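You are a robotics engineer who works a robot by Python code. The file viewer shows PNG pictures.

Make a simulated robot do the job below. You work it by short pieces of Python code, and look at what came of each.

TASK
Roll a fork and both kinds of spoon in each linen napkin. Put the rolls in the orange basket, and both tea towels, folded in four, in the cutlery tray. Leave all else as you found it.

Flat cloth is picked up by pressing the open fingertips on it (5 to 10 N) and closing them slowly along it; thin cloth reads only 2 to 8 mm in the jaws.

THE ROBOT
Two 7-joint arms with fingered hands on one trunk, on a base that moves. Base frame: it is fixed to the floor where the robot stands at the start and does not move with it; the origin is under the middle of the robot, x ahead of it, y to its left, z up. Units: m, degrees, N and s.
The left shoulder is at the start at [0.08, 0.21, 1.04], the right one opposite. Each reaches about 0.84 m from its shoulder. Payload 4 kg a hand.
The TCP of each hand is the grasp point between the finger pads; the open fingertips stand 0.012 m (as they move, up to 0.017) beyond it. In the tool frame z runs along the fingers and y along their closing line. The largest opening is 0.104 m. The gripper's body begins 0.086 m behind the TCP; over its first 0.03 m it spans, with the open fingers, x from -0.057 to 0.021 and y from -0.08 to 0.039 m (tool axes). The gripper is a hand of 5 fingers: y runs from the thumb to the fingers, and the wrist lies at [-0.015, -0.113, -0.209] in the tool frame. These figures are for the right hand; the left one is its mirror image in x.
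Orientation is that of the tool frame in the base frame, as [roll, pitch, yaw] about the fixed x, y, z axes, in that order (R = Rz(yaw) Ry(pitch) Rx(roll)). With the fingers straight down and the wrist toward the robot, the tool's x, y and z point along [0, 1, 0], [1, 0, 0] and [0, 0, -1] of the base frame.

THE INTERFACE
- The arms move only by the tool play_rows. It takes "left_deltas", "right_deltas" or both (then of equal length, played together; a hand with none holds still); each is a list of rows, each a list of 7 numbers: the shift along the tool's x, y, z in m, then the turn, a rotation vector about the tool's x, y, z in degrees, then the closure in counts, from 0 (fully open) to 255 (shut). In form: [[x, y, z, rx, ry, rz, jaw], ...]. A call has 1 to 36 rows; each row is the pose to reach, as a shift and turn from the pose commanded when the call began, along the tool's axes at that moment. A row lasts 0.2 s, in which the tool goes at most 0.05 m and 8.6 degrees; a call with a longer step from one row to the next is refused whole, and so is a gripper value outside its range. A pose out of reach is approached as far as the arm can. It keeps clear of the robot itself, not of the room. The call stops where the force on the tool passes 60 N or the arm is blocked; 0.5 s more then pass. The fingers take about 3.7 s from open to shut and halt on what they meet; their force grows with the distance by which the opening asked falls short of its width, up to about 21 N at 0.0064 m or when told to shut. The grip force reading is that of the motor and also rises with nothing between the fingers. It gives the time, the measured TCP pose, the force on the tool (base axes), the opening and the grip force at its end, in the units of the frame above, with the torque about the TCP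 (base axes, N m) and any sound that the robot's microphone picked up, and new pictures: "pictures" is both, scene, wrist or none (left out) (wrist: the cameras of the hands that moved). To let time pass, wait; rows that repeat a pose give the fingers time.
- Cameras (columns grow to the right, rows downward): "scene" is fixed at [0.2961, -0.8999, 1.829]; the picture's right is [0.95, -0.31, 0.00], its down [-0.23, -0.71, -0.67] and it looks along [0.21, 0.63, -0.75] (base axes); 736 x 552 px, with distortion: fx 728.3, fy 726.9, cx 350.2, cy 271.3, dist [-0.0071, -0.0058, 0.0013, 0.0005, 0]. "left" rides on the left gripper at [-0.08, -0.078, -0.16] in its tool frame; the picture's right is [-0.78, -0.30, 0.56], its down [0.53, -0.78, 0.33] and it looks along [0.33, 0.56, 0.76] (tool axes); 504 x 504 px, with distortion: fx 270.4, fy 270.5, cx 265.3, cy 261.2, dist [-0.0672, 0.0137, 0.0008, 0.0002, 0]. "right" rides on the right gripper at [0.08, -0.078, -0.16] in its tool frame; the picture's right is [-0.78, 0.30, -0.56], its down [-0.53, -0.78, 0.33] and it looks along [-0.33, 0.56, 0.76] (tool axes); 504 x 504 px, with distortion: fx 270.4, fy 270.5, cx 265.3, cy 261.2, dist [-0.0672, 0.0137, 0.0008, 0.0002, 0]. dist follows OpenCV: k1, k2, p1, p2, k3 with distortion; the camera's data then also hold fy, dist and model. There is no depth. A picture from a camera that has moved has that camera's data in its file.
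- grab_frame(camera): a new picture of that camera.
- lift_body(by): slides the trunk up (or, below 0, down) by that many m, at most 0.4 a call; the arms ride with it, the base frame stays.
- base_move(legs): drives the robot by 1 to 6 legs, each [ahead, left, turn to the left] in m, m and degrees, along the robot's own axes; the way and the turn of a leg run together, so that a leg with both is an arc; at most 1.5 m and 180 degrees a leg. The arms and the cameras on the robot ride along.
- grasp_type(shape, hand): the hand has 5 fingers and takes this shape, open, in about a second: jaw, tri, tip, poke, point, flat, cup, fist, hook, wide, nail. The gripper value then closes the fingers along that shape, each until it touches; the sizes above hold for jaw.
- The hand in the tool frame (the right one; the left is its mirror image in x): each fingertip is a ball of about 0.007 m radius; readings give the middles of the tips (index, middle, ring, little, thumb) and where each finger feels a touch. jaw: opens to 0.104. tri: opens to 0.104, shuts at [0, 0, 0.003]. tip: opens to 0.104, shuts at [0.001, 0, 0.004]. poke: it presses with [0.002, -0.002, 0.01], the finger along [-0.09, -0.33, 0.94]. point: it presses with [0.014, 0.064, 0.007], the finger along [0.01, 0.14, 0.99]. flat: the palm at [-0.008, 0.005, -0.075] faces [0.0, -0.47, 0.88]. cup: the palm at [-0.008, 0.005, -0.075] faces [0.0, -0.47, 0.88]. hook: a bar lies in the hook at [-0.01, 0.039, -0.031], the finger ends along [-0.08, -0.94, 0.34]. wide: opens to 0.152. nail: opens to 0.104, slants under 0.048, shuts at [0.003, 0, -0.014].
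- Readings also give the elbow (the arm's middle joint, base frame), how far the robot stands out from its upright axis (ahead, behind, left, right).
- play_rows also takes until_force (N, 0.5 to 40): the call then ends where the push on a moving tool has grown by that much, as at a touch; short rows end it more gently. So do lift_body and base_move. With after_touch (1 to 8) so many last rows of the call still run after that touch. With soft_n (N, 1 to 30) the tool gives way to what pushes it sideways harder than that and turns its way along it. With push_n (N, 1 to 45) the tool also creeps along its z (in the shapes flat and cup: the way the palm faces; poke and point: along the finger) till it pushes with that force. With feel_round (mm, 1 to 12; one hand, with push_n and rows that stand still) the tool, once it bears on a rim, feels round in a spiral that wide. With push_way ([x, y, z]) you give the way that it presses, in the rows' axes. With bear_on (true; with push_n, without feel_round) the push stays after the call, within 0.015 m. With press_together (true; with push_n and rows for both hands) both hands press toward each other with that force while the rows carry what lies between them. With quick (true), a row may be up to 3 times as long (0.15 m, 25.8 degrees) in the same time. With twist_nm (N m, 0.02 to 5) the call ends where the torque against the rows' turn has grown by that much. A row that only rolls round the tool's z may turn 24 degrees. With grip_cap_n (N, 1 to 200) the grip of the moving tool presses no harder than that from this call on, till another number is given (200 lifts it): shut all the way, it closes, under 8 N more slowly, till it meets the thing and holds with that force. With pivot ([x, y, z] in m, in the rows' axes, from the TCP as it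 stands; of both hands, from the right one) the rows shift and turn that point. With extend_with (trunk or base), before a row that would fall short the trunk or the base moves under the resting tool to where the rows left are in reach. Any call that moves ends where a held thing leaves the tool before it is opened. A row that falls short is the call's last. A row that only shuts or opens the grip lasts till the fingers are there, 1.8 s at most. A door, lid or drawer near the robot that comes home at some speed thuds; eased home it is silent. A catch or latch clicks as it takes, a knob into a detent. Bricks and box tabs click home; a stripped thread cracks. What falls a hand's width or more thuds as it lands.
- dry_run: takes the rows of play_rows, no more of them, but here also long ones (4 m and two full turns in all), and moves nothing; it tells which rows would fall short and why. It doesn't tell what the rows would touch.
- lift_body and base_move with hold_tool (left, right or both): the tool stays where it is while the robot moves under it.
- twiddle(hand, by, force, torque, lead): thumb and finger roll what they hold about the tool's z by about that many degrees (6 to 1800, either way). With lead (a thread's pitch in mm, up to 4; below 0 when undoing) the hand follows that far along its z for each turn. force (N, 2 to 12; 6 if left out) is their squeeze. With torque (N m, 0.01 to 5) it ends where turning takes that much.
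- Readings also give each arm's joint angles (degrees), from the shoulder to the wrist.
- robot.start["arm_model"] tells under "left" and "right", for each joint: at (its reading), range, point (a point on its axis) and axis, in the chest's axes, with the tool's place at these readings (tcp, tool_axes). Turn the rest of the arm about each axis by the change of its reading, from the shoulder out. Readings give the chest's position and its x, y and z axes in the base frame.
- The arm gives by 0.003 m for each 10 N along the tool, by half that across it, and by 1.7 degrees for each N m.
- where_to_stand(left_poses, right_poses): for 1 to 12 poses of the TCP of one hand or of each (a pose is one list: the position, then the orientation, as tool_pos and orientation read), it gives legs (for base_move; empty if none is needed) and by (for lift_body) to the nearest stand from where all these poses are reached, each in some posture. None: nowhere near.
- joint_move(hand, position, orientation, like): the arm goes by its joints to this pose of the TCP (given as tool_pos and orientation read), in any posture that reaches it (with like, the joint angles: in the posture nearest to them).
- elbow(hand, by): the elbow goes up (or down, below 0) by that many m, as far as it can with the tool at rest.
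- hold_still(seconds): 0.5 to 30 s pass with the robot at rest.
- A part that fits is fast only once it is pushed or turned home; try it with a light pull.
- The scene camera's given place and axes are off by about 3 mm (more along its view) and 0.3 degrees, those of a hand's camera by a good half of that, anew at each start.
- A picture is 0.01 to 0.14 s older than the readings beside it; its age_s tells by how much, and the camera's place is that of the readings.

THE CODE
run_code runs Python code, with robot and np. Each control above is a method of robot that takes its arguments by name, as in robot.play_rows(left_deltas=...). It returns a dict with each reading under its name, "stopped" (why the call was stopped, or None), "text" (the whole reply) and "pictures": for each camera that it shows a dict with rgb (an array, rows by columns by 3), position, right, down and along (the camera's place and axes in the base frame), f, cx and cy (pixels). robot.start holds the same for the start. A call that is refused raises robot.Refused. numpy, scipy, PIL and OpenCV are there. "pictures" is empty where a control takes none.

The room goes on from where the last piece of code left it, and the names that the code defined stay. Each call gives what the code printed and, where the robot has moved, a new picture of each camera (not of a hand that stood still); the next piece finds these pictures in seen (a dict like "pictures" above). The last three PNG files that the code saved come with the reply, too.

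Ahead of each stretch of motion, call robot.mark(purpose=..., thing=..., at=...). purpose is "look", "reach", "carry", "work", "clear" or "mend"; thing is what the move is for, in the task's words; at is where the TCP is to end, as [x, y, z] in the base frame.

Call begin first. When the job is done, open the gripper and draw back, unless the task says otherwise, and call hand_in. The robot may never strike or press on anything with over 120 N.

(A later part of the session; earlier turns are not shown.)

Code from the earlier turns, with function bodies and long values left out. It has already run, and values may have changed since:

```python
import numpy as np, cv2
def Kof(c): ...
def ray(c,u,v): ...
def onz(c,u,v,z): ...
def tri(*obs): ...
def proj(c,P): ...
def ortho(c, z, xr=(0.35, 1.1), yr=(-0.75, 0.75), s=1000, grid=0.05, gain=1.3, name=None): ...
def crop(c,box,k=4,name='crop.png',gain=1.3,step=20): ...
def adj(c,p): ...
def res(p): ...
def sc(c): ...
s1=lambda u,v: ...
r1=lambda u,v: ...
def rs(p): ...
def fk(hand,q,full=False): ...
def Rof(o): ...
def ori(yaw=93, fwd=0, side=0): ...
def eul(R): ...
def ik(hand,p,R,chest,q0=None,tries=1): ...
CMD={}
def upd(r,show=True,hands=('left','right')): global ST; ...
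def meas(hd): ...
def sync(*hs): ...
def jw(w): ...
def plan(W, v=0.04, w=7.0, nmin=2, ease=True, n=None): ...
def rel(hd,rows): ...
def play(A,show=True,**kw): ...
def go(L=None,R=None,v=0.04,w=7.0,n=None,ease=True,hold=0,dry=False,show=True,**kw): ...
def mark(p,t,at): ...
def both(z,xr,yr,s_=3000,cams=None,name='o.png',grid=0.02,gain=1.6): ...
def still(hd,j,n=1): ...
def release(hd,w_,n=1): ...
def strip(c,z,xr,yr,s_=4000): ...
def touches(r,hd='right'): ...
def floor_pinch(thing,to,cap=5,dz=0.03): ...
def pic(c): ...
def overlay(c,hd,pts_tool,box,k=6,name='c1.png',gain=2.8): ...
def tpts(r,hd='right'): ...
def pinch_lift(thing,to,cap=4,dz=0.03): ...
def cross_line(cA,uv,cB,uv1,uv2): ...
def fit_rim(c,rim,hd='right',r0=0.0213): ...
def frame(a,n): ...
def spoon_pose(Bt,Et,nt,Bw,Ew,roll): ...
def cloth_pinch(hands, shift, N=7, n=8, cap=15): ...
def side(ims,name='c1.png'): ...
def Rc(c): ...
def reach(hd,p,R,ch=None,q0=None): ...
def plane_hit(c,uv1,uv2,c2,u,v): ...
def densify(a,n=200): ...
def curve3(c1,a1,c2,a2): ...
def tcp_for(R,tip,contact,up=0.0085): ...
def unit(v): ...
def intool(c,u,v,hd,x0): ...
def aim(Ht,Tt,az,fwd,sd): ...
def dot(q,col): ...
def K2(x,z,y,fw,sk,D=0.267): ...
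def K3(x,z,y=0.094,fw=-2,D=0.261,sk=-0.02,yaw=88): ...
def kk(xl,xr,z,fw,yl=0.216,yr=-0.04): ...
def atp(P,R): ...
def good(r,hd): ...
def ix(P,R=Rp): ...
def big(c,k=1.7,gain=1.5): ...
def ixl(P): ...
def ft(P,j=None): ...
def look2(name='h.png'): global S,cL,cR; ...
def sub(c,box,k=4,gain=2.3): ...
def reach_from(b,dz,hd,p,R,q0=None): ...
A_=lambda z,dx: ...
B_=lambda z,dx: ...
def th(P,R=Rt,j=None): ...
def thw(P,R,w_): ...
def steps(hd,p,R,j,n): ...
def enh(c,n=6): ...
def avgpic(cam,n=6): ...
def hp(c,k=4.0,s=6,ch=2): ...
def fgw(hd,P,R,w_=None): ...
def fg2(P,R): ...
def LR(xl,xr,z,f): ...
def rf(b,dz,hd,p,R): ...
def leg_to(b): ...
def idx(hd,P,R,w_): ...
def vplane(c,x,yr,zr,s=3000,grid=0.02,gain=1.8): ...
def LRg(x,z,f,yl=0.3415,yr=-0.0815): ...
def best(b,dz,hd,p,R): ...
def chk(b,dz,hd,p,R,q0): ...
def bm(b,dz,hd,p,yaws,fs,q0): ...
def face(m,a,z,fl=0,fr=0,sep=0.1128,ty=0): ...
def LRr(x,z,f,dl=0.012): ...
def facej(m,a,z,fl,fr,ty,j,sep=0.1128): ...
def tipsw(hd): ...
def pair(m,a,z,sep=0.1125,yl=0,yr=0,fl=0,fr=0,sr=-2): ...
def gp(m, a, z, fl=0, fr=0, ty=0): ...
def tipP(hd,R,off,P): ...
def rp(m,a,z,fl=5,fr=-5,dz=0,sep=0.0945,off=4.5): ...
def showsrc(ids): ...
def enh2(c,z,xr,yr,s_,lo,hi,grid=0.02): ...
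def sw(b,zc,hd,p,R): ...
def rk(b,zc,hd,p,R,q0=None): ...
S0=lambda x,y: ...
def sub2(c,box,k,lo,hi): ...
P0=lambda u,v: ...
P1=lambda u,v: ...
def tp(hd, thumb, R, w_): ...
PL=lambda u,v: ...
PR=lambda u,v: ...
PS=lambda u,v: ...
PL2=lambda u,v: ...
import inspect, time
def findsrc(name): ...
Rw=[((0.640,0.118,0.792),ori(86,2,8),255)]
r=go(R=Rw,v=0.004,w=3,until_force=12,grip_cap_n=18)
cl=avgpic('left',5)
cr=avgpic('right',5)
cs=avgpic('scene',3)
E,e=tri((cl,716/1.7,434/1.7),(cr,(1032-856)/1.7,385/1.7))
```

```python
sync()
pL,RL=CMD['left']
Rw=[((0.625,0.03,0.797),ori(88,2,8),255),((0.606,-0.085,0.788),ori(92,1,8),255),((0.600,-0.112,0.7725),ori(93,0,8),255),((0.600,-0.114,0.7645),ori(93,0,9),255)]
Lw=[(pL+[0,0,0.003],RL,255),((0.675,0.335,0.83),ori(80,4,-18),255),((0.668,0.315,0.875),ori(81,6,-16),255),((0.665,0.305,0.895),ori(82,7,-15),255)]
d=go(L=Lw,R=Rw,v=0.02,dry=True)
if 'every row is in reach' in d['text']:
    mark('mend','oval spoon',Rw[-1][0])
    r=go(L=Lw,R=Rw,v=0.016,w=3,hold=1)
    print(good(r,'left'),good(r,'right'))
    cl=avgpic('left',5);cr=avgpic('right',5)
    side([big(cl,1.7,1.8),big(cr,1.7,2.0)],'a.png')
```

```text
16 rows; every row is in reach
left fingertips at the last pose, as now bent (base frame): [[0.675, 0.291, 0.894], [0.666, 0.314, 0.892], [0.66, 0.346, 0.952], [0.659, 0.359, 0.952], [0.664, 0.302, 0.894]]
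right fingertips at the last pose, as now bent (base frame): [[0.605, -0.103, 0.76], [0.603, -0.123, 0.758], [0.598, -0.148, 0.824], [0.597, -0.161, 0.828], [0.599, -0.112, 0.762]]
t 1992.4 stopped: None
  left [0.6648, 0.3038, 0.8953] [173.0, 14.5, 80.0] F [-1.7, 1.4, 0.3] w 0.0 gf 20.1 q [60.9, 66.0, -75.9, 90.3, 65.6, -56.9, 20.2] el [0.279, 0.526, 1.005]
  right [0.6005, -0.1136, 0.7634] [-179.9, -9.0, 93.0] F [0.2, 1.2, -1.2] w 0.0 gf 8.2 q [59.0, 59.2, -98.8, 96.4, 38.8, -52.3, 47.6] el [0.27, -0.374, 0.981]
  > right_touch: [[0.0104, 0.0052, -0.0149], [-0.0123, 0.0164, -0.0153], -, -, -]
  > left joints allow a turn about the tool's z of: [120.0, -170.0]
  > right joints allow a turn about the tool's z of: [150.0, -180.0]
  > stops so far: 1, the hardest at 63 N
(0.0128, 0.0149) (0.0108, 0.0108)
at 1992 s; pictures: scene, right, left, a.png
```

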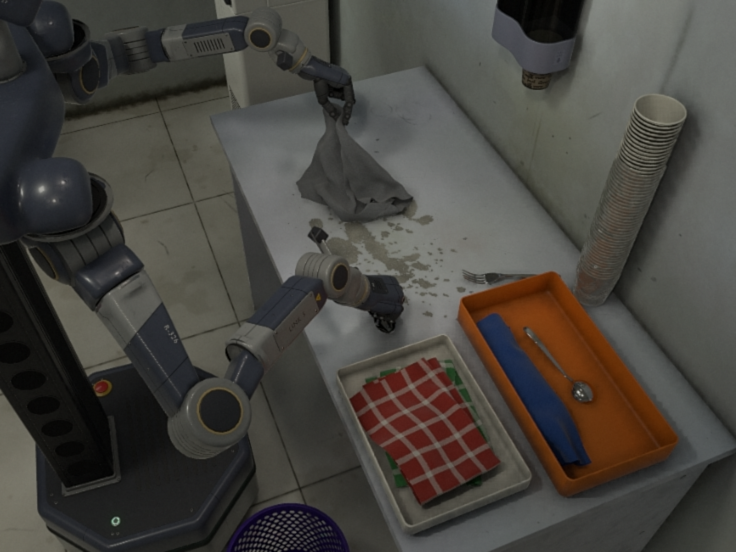

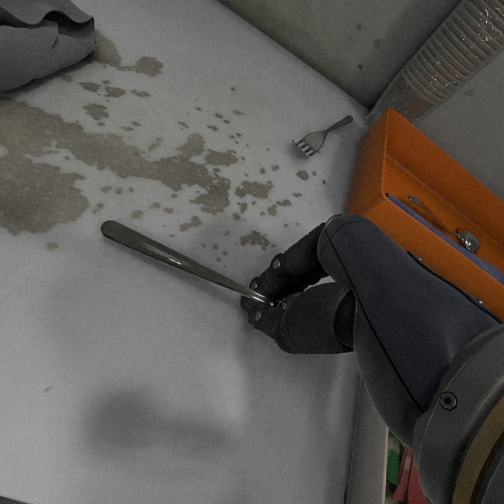

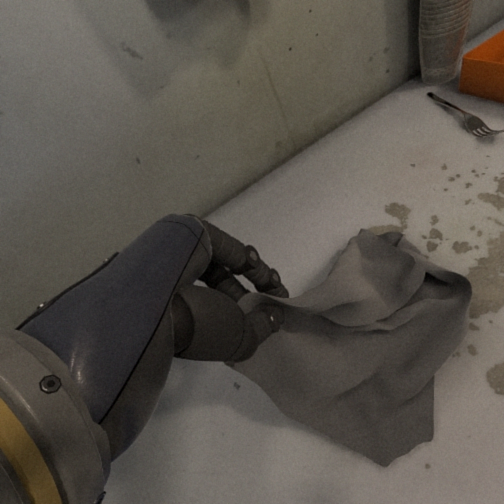

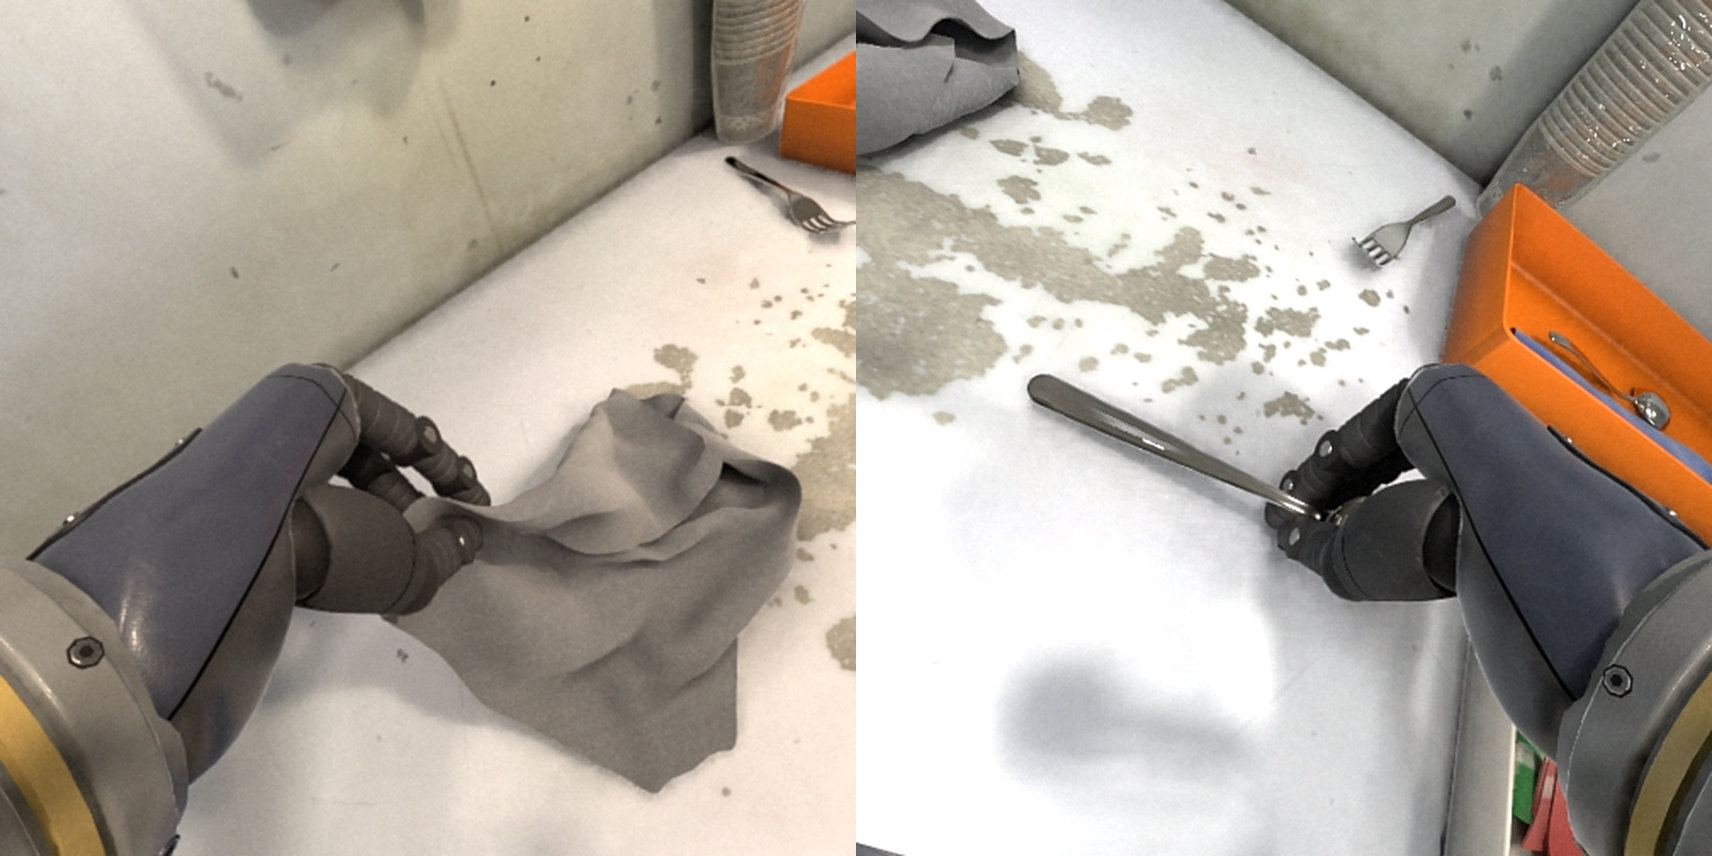

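```python
sync()
pR,RR=CMD['right']
Lw=[((0.66,0.295,0.93),ori(82,8,-14),255),((0.65,0.26,1.05),ori(80,14,-13),255),((0.635,0.22,1.17),ori(78,20,-12),255)]
Rw=[(pR+[0,0.004,0.03],RR,jw(0.04)),((0.585,-0.10,0.87),ori(95,3,18),jw(0.045)),((0.57,-0.08,0.93),ori(98,8,30),jw(0.05))]
d=go(L=Lw,R=Rw,v=0.025,dry=True)
if 'every row is in reach' in d['text']:
    mark('mend','grey linen napkin: let it hang open',Lw[-1][0])
    r=play({'right':[(pR+[0,0.002*i,0],RR,jw(0.009*i)) for i in range(1,5)]},show=False)
    r=go(L=Lw,R=Rw,v=0.022,w=4,hold=3)
    print(good(r,'left'))
    cl=avgpic('left',5);cr=avgpic('right',5);cs=avgpic('scene',4)
    side([big(cl,1.7,1.8),big(cr,1.7,2.0)],'a.png');sub2(cs,(250,0,450,260),4,10,150).save('b.png')
```

```text
18 rows; every row is in reach
left fingertips at the last pose, as now bent (base frame): [[0.643, 0.208, 1.171], [0.636, 0.231, 1.167], [0.618, 0.263, 1.224], [0.618, 0.276, 1.225], [0.633, 0.219, 1.169]]
right fingertips at the last pose, as now bent (base frame): [[0.573, -0.069, 0.931], [0.574, -0.086, 0.922], [0.567, -0.135, 0.973], [0.567, -0.149, 0.972], [0.568, -0.078, 0.929]]
t 1997.6 stopped: None
  left [0.6345, 0.2201, 1.1698] [159.3, 11.4, 74.1] F [-1.2, 1.1, -0.1] w 0.0 gf 19.2 q [50.9, 95.0, -52.1, 97.8, 75.5, -73.6, 38.4] el [0.341, 0.52, 1.145]
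  right [0.5702, -0.0802, 0.93] [170.8, -29.6, 102.4] F [-1.4, -0.9, -2.8] w 0.0491 gf 0.2 q [69.6, 65.4, -83.0, 111.5, 69.7, -51.8, 37.1] el [0.229, -0.403, 1.004]
  > left_mean force: [-1.19, 1.0, -0.05]
  > right_mean force: [-1.38, -0.97, -2.87]
  > left joints allow a turn about the tool's z of: [120.0, -10.0]
  > right joints allow a turn about the tool's z of: [170.0, -190.0]
  > stops so far: 1, the hardest at 63 N
(0.0127, 0.0145)
at 1998 s; pictures: scene, right, left, a.png, b.png
```

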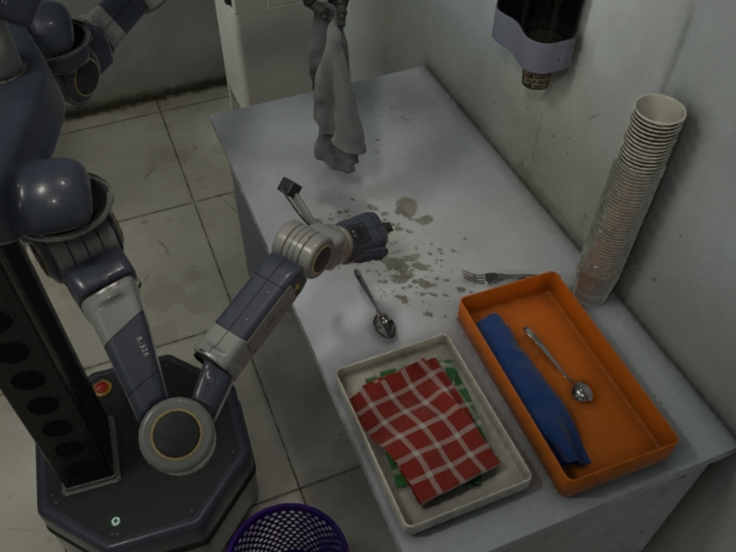

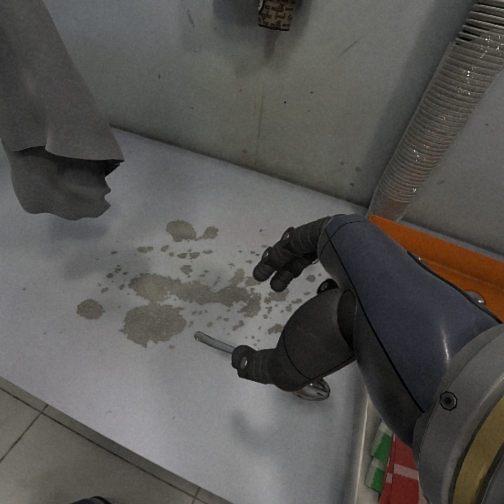

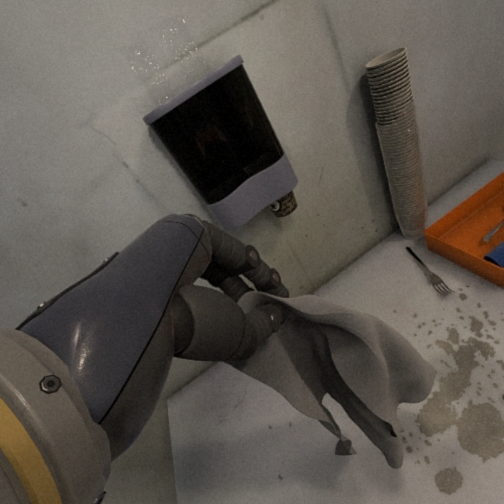

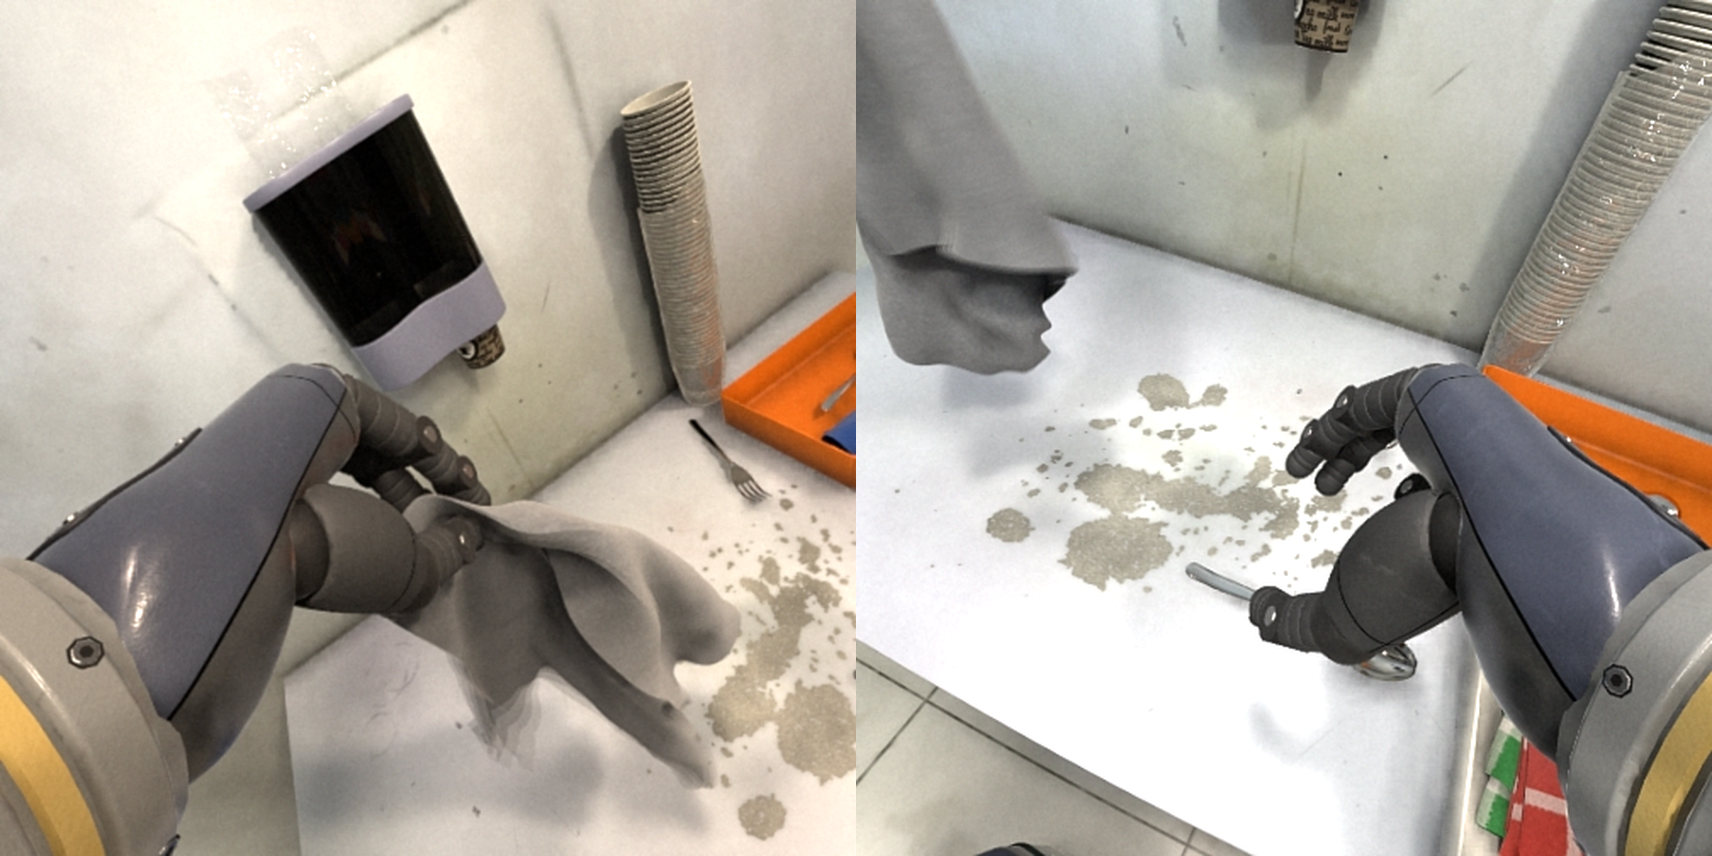

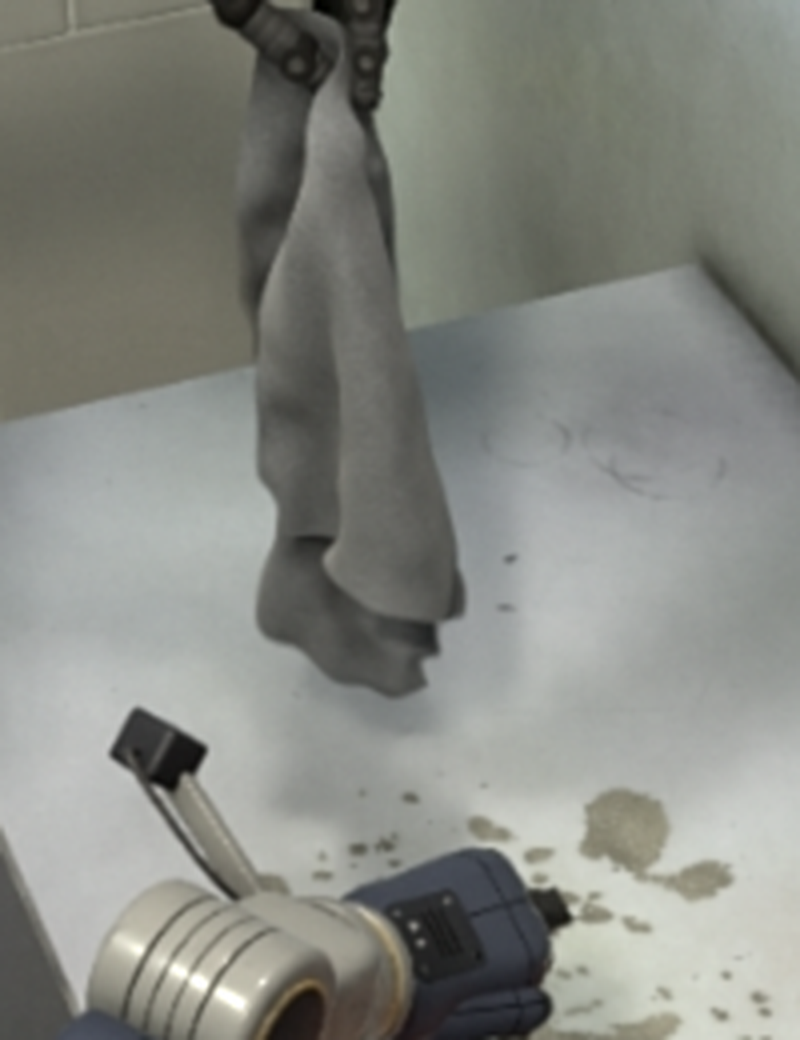

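```python
time.sleep(1.5)
cl=avgpic('left',5);cr=avgpic('right',5);cs=avgpic('scene',5)
side([sub2(cr,(0,90,150,240),6,10,120),sub2(cs,(295,105,385,195),10,10,150)],'a.png')
sub2(cl,(260,270,460,490),5,10,130).save('b.png')
```

```text
at 2001 s; pictures: a.png, b.png
```

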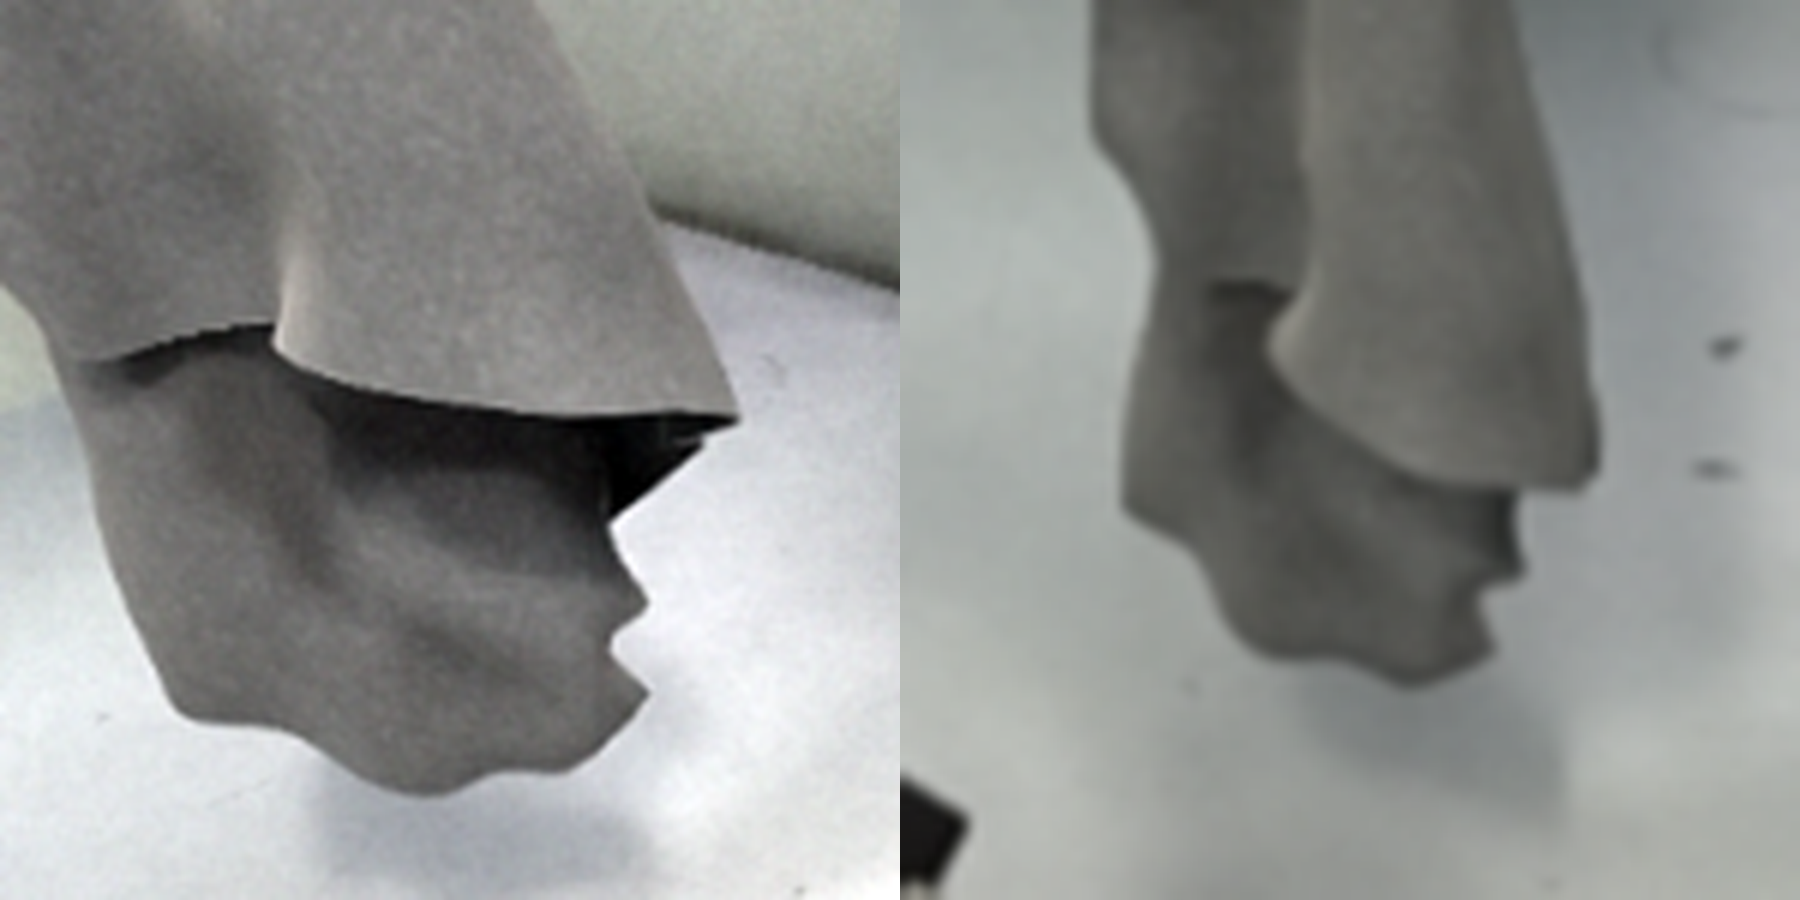

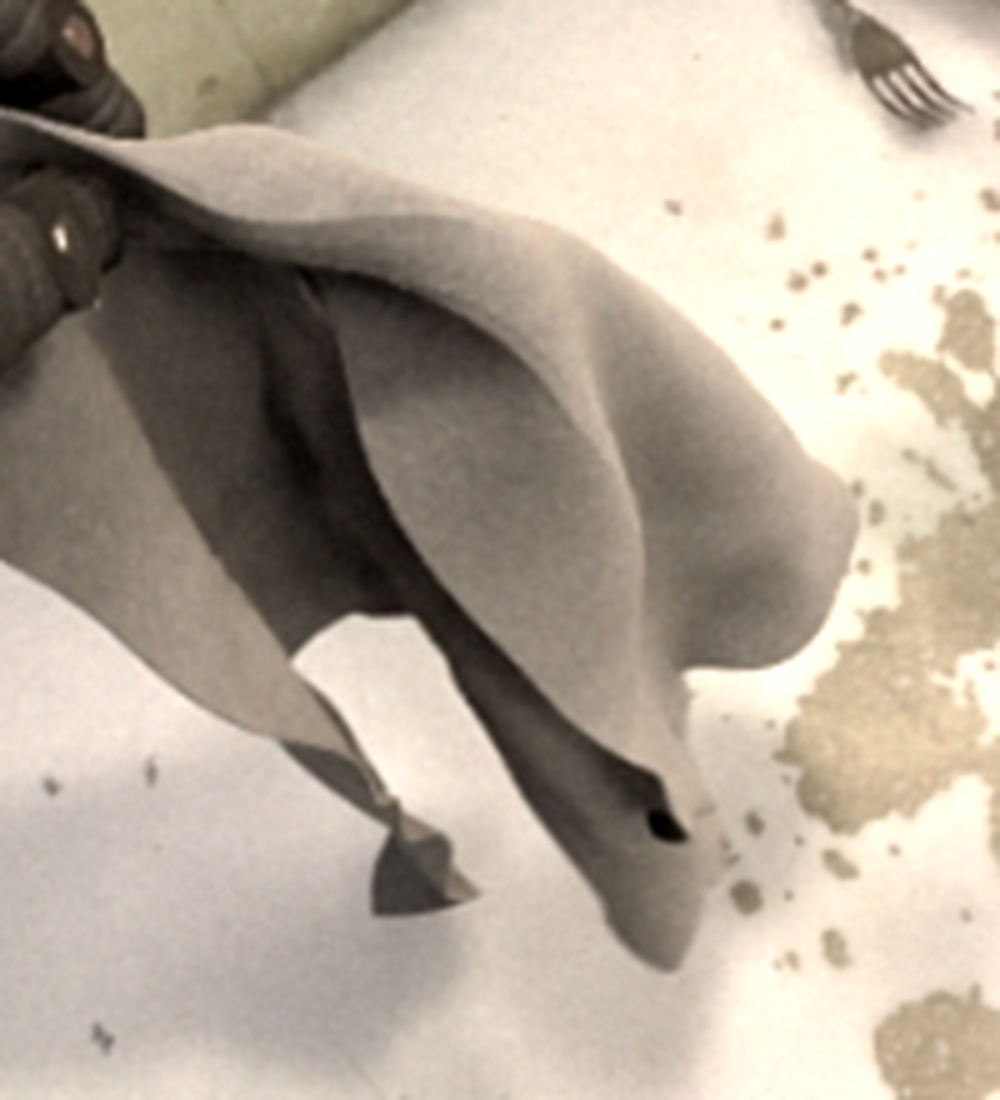

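```python
for nm,a,b in [('A',(15,150),(316,134)),('B',(46,148),(332,140)),('C',(123,160),(364,153)),('D',(30,209),(317.5,156)),('E',(72,223),(346,173.5)),('F',(108,205),(354.5,170)),('G',(108,190),(357.5,162.5))]:
    P,e=tri((cr,*a),(cs,*b));print(nm,P,e,round(float(np.linalg.norm(P-meas('left')[0])),3),((proj(cl,P)[0]-[260,270])*5).round())
sub2(cl,(350,390,420,480),12,10,130).save('b.png')
sub2(cr,(0,0,150,240),4,10,120).save('a.png')
```

```text
A [0.5801 0.1676 0.9716] [0.0054, 0.0054] 0.212 [803. 789.]
B [0.601  0.1491 0.9692] [0.0001, 0.0001] 0.215 [802. 651.]
C [0.657  0.1243 0.9415] [0.0012, 0.0012] 0.249 [728. 448.]
D [0.5894 0.217  0.8805] [0.0003, 0.0003] 0.293 [647. 974.]
E [0.6707 0.2986 0.7548] [0.0083, 0.0083] 0.424 [362. 937.]
F [0.6511 0.165  0.8685] [0.0006, 0.0006] 0.307 [662. 659.]
G [0.6567 0.1632 0.8884] [0.0003, 0.0003] 0.288 [642. 613.]
at 2001 s; pictures: b.png, a.png
```

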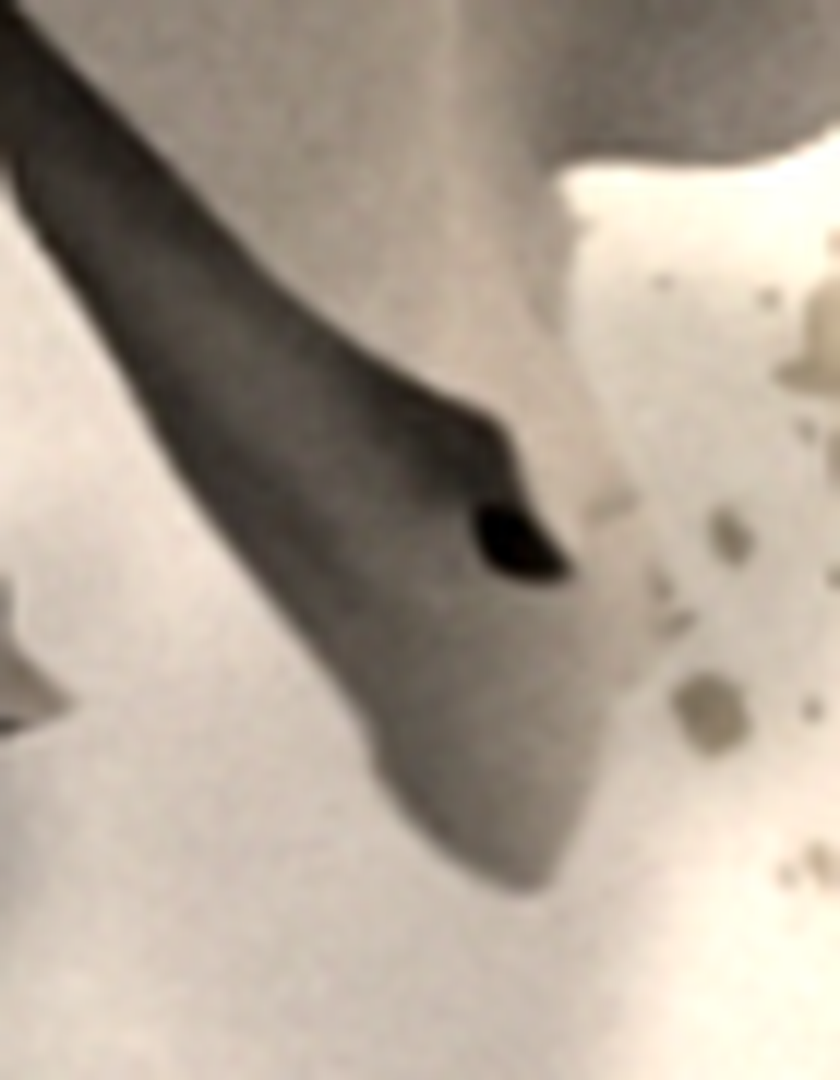

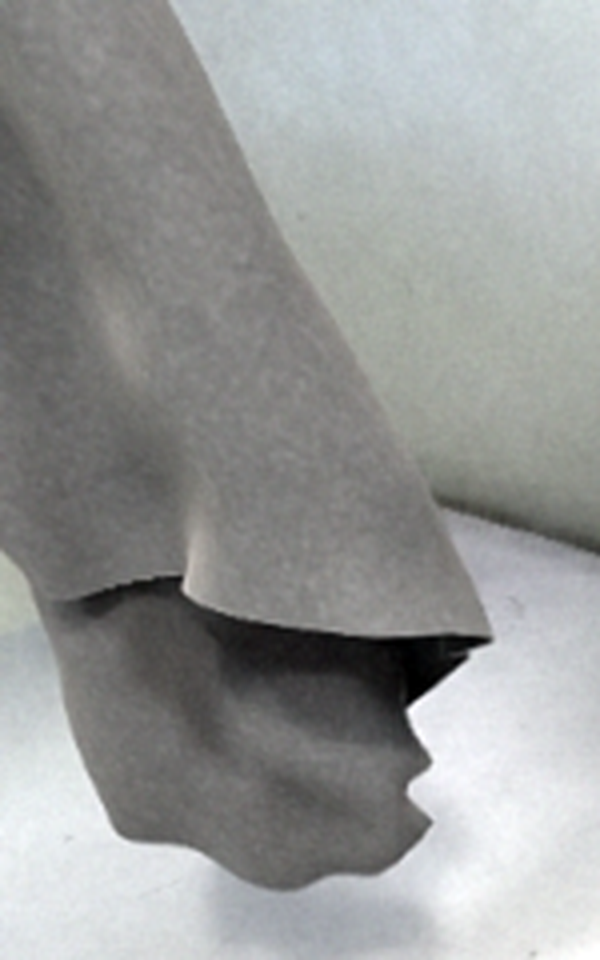

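```python
sync()
Rw=[((0.63,0.0,0.90),ori(112,5,38),jw(0.05)),((0.685,0.085,0.865),ori(128,2,44),jw(0.05))]
d=go(R=Rw,v=0.025,dry=True)
if 'every row is in reach' in d['text']:
    mark('mend','grey linen napkin: take its lowest corner',[0.64,0.18,0.865])
    r=go(R=Rw,v=0.022,w=4,hold=1)
    cl=avgpic('left',5);cr=avgpic('right',5);cs=avgpic('scene',4)
    big(cr,2,2.0).save('a.png');sub2(cs,(280,60,420,220),6,10,150).save('b.png')
```

```text
11 rows; every row is in reach
right fingertips at the last pose, as now bent (base frame): [[0.703, 0.113, 0.87], [0.711, 0.103, 0.859], [0.712, 0.037, 0.888], [0.719, 0.027, 0.884], [0.657, 0.067, 0.862]]
t 2004.1 stopped: None
  right [0.6837, 0.0862, 0.8662] [177.2, -43.9, 130.1] F [-1.3, -0.4, -0.7] w 0.0491 gf 0.1 q [16.1, 66.6, -66.0, 42.9, 109.8, -62.5, -16.7] el [0.411, -0.236, 1.005]
  > right joints allow a turn about the tool's z of: [100.0, -30.0]
  > stops so far: 1, the hardest at 63 N
at 2004 s; pictures: scene, right, a.png, b.png
```

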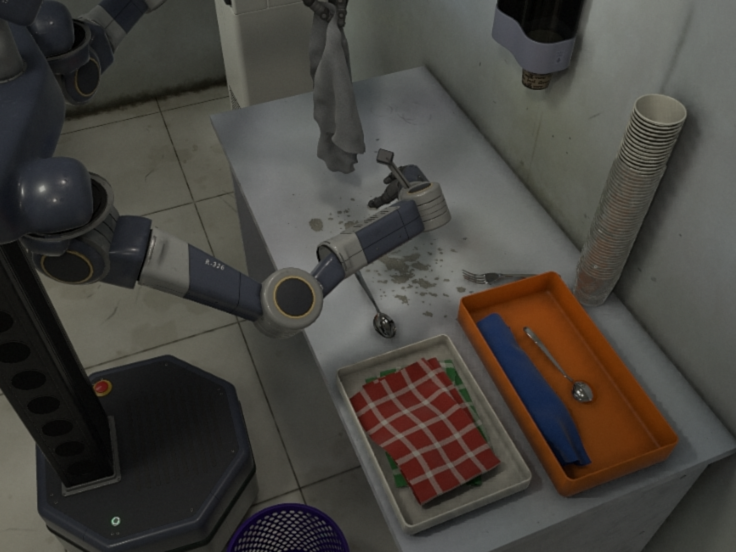

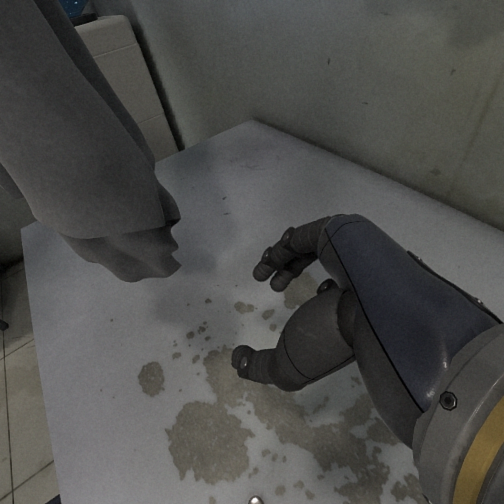

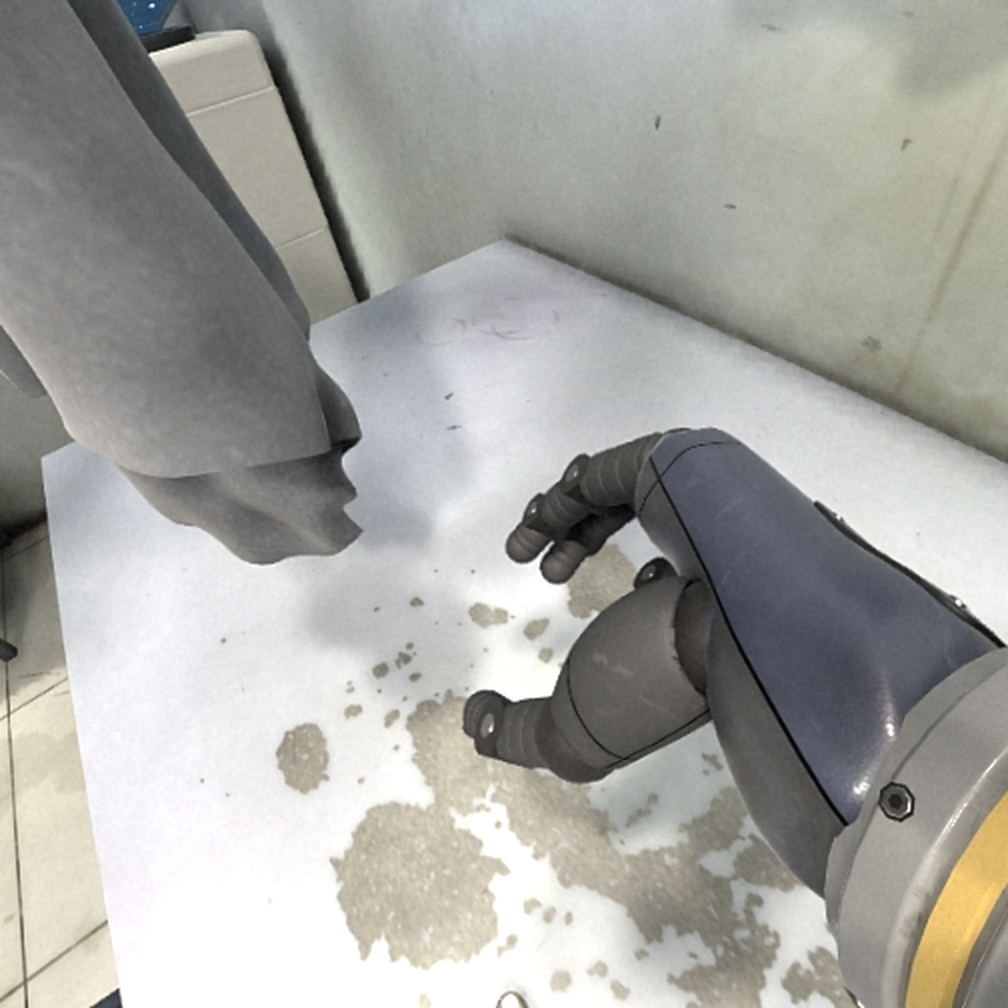

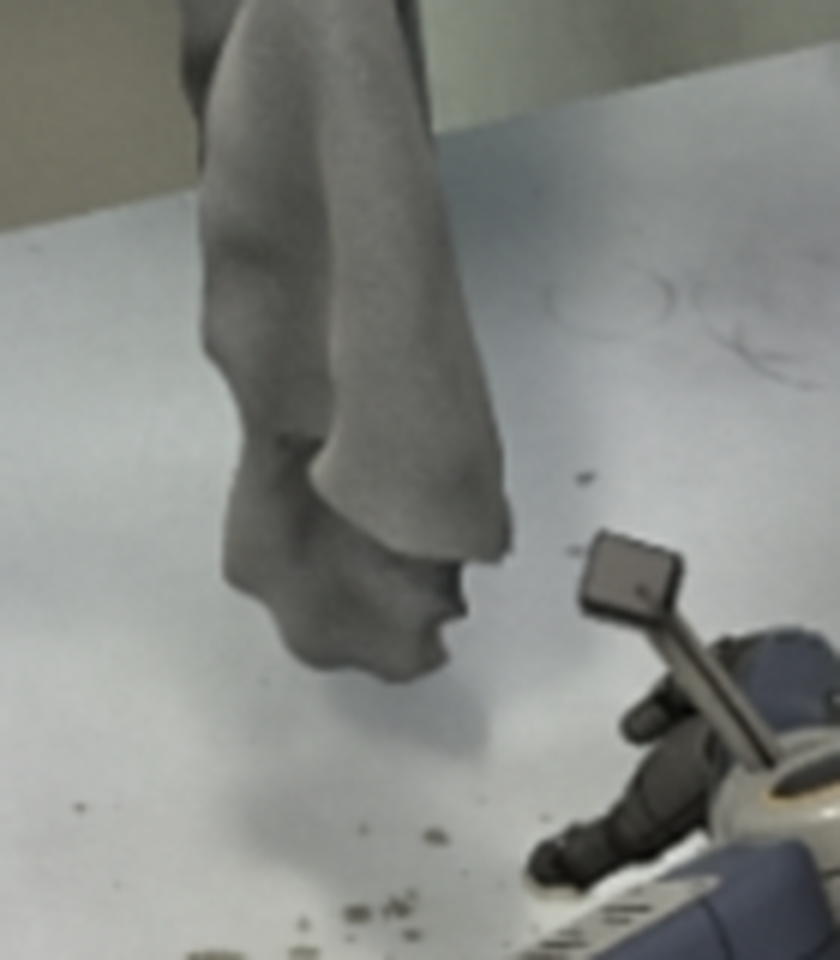

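```python
for nm,a,b in [('F',(180,266),(354.5,170)),('G',(178,247),(357.5,162)),('E1',(133,281),(333,171)),('E2',(165,277),(346,173.5)),('D',(88,260),(317.5,156))]:
    P,e=tri((cr,*a),(cs,*b));print(nm,P,e,round(float(np.linalg.norm(P-meas('left')[0])),3))
sub2(cr,(40,180,200,300),7,25,110).save('a.png')
Rg=ori(140,0,60)
d=go(R=[((0.675,0.14,0.855),ori(136,1,54),jw(0.05)),((0.632,0.182,0.868),Rg,jw(0.05))],v=0.02,dry=True)
```

```text
F [0.6521 0.1677 0.8659] [0.0007, 0.0007] 0.309
G [0.6584 0.1686 0.8847] [0.0004, 0.0004] 0.291
E1 [0.6113 0.1836 0.8619] [0.0002, 0.0002] 0.311
E2 [0.6362 0.1749 0.8556] [0.0003, 0.0003] 0.318
D [0.5881 0.2133 0.8826] [0.001, 0.001] 0.291
8 rows; every row is in reach
right fingertips at the last pose, as now bent (base frame): [[0.645, 0.212, 0.875], [0.651, 0.207, 0.86], [0.672, 0.139, 0.875], [0.68, 0.131, 0.868], [0.607, 0.159, 0.867]]
at 2004 s; pictures: scene, a.png
```

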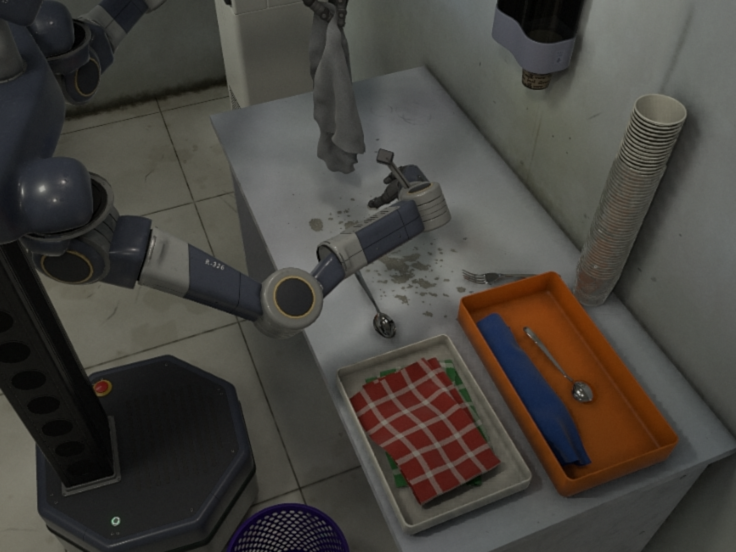

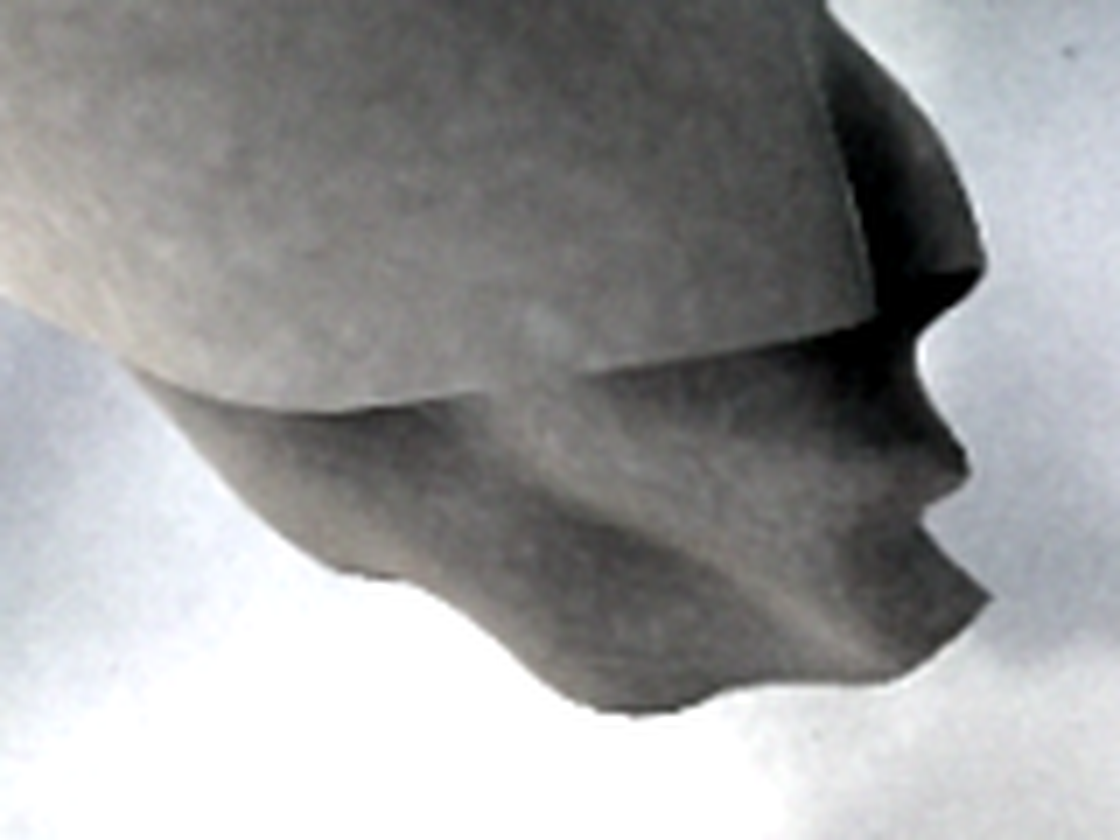

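```python
Rg=ori(146,0,60)
Rw=[((0.685,0.138,0.853),ori(140,1,54),jw(0.05)),((0.650,0.168,0.858),ori(145,0,59),jw(0.046)),((0.629,0.182,0.871),Rg,jw(0.04))]
d=go(R=Rw,v=0.02,dry=True)
if 'every row is in reach' in d['text']:
    mark('mend','grey linen napkin: take its lowest corner',Rw[-1][0])
    r=go(R=Rw,v=0.014,w=4,hold=1)
    cl=avgpic('left',3);cr=avgpic('right',5);cs=avgpic('scene',4)
    side([sub2(cr,(120,170,340,400),4,15,130),sub2(cs,(300,110,400,200),10,10,150)],'a.png')
```

```text
9 rows; right hand would fall short: row 4, 5, 6, 7, 8 (row 4: joint 4 at its end (1 is at the shoulder); short by 0.015 m and 5.0 degrees; the last pose is in reach with the trunk moved by -0.05 m; with extend_with the robot looks for a place from which the rows are in reach)
right fingertips at the last pose, as now bent (base frame): [[0.639, 0.214, 0.878], [0.646, 0.209, 0.863], [0.674, 0.143, 0.878], [0.682, 0.137, 0.871], [0.607, 0.157, 0.87]]
at 2004 s; pictures: scene
```

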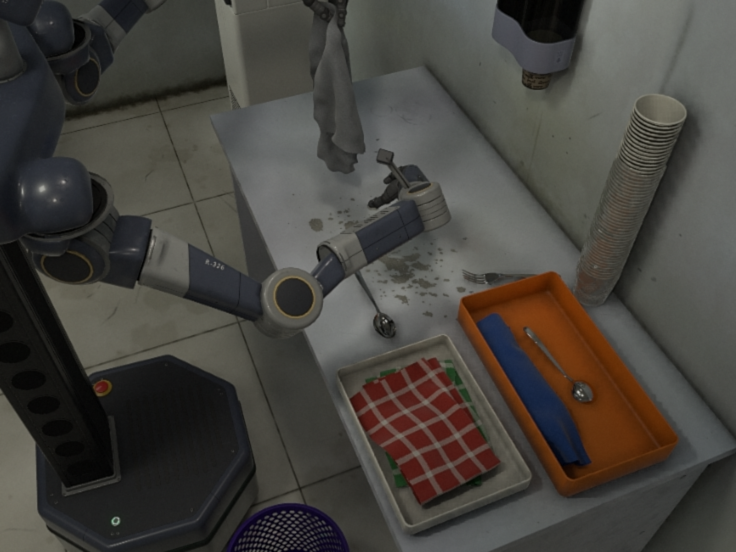

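```python
Rg=ori(139,0,58)
Rw=[((0.675,0.135,0.856),ori(134,1,52),jw(0.05)),((0.646,0.167,0.860),ori(137,0,56),jw(0.048)),((0.628,0.182,0.871),Rg,jw(0.042))]
d=go(R=Rw,v=0.02,dry=True)
if 'every row is in reach' in d['text']:
    mark('mend','grey linen napkin: take its lowest corner',Rw[-1][0])
    r=go(R=Rw,v=0.014,w=4,hold=1)
    cl=avgpic('left',3);cr=avgpic('right',5);cs=avgpic('scene',4)
    side([sub2(cr,(120,170,340,400),4,15,130),sub2(cs,(300,110,400,200),10,10,150)],'a.png')
```

```text
9 rows; every row is in reach
right fingertips at the last pose, as now bent (base frame): [[0.641, 0.212, 0.878], [0.648, 0.206, 0.863], [0.667, 0.138, 0.88], [0.675, 0.13, 0.874], [0.603, 0.159, 0.87]]
t 2007.1 stopped: None
  right [0.6268, 0.1832, 0.8716] [179.6, -58.1, 139.4] F [-1.0, -2.1, -0.1] w 0.0425 gf 0.0 q [0.8, 65.6, -60.6, 30.2, 119.5, -71.1, -20.7] el [0.425, -0.165, 0.999]
  > right joints allow a turn about the tool's z of: [90.0, -20.0]
  > stops so far: 1, the hardest at 63 N
at 2007 s; pictures: scene, right, a.png
```

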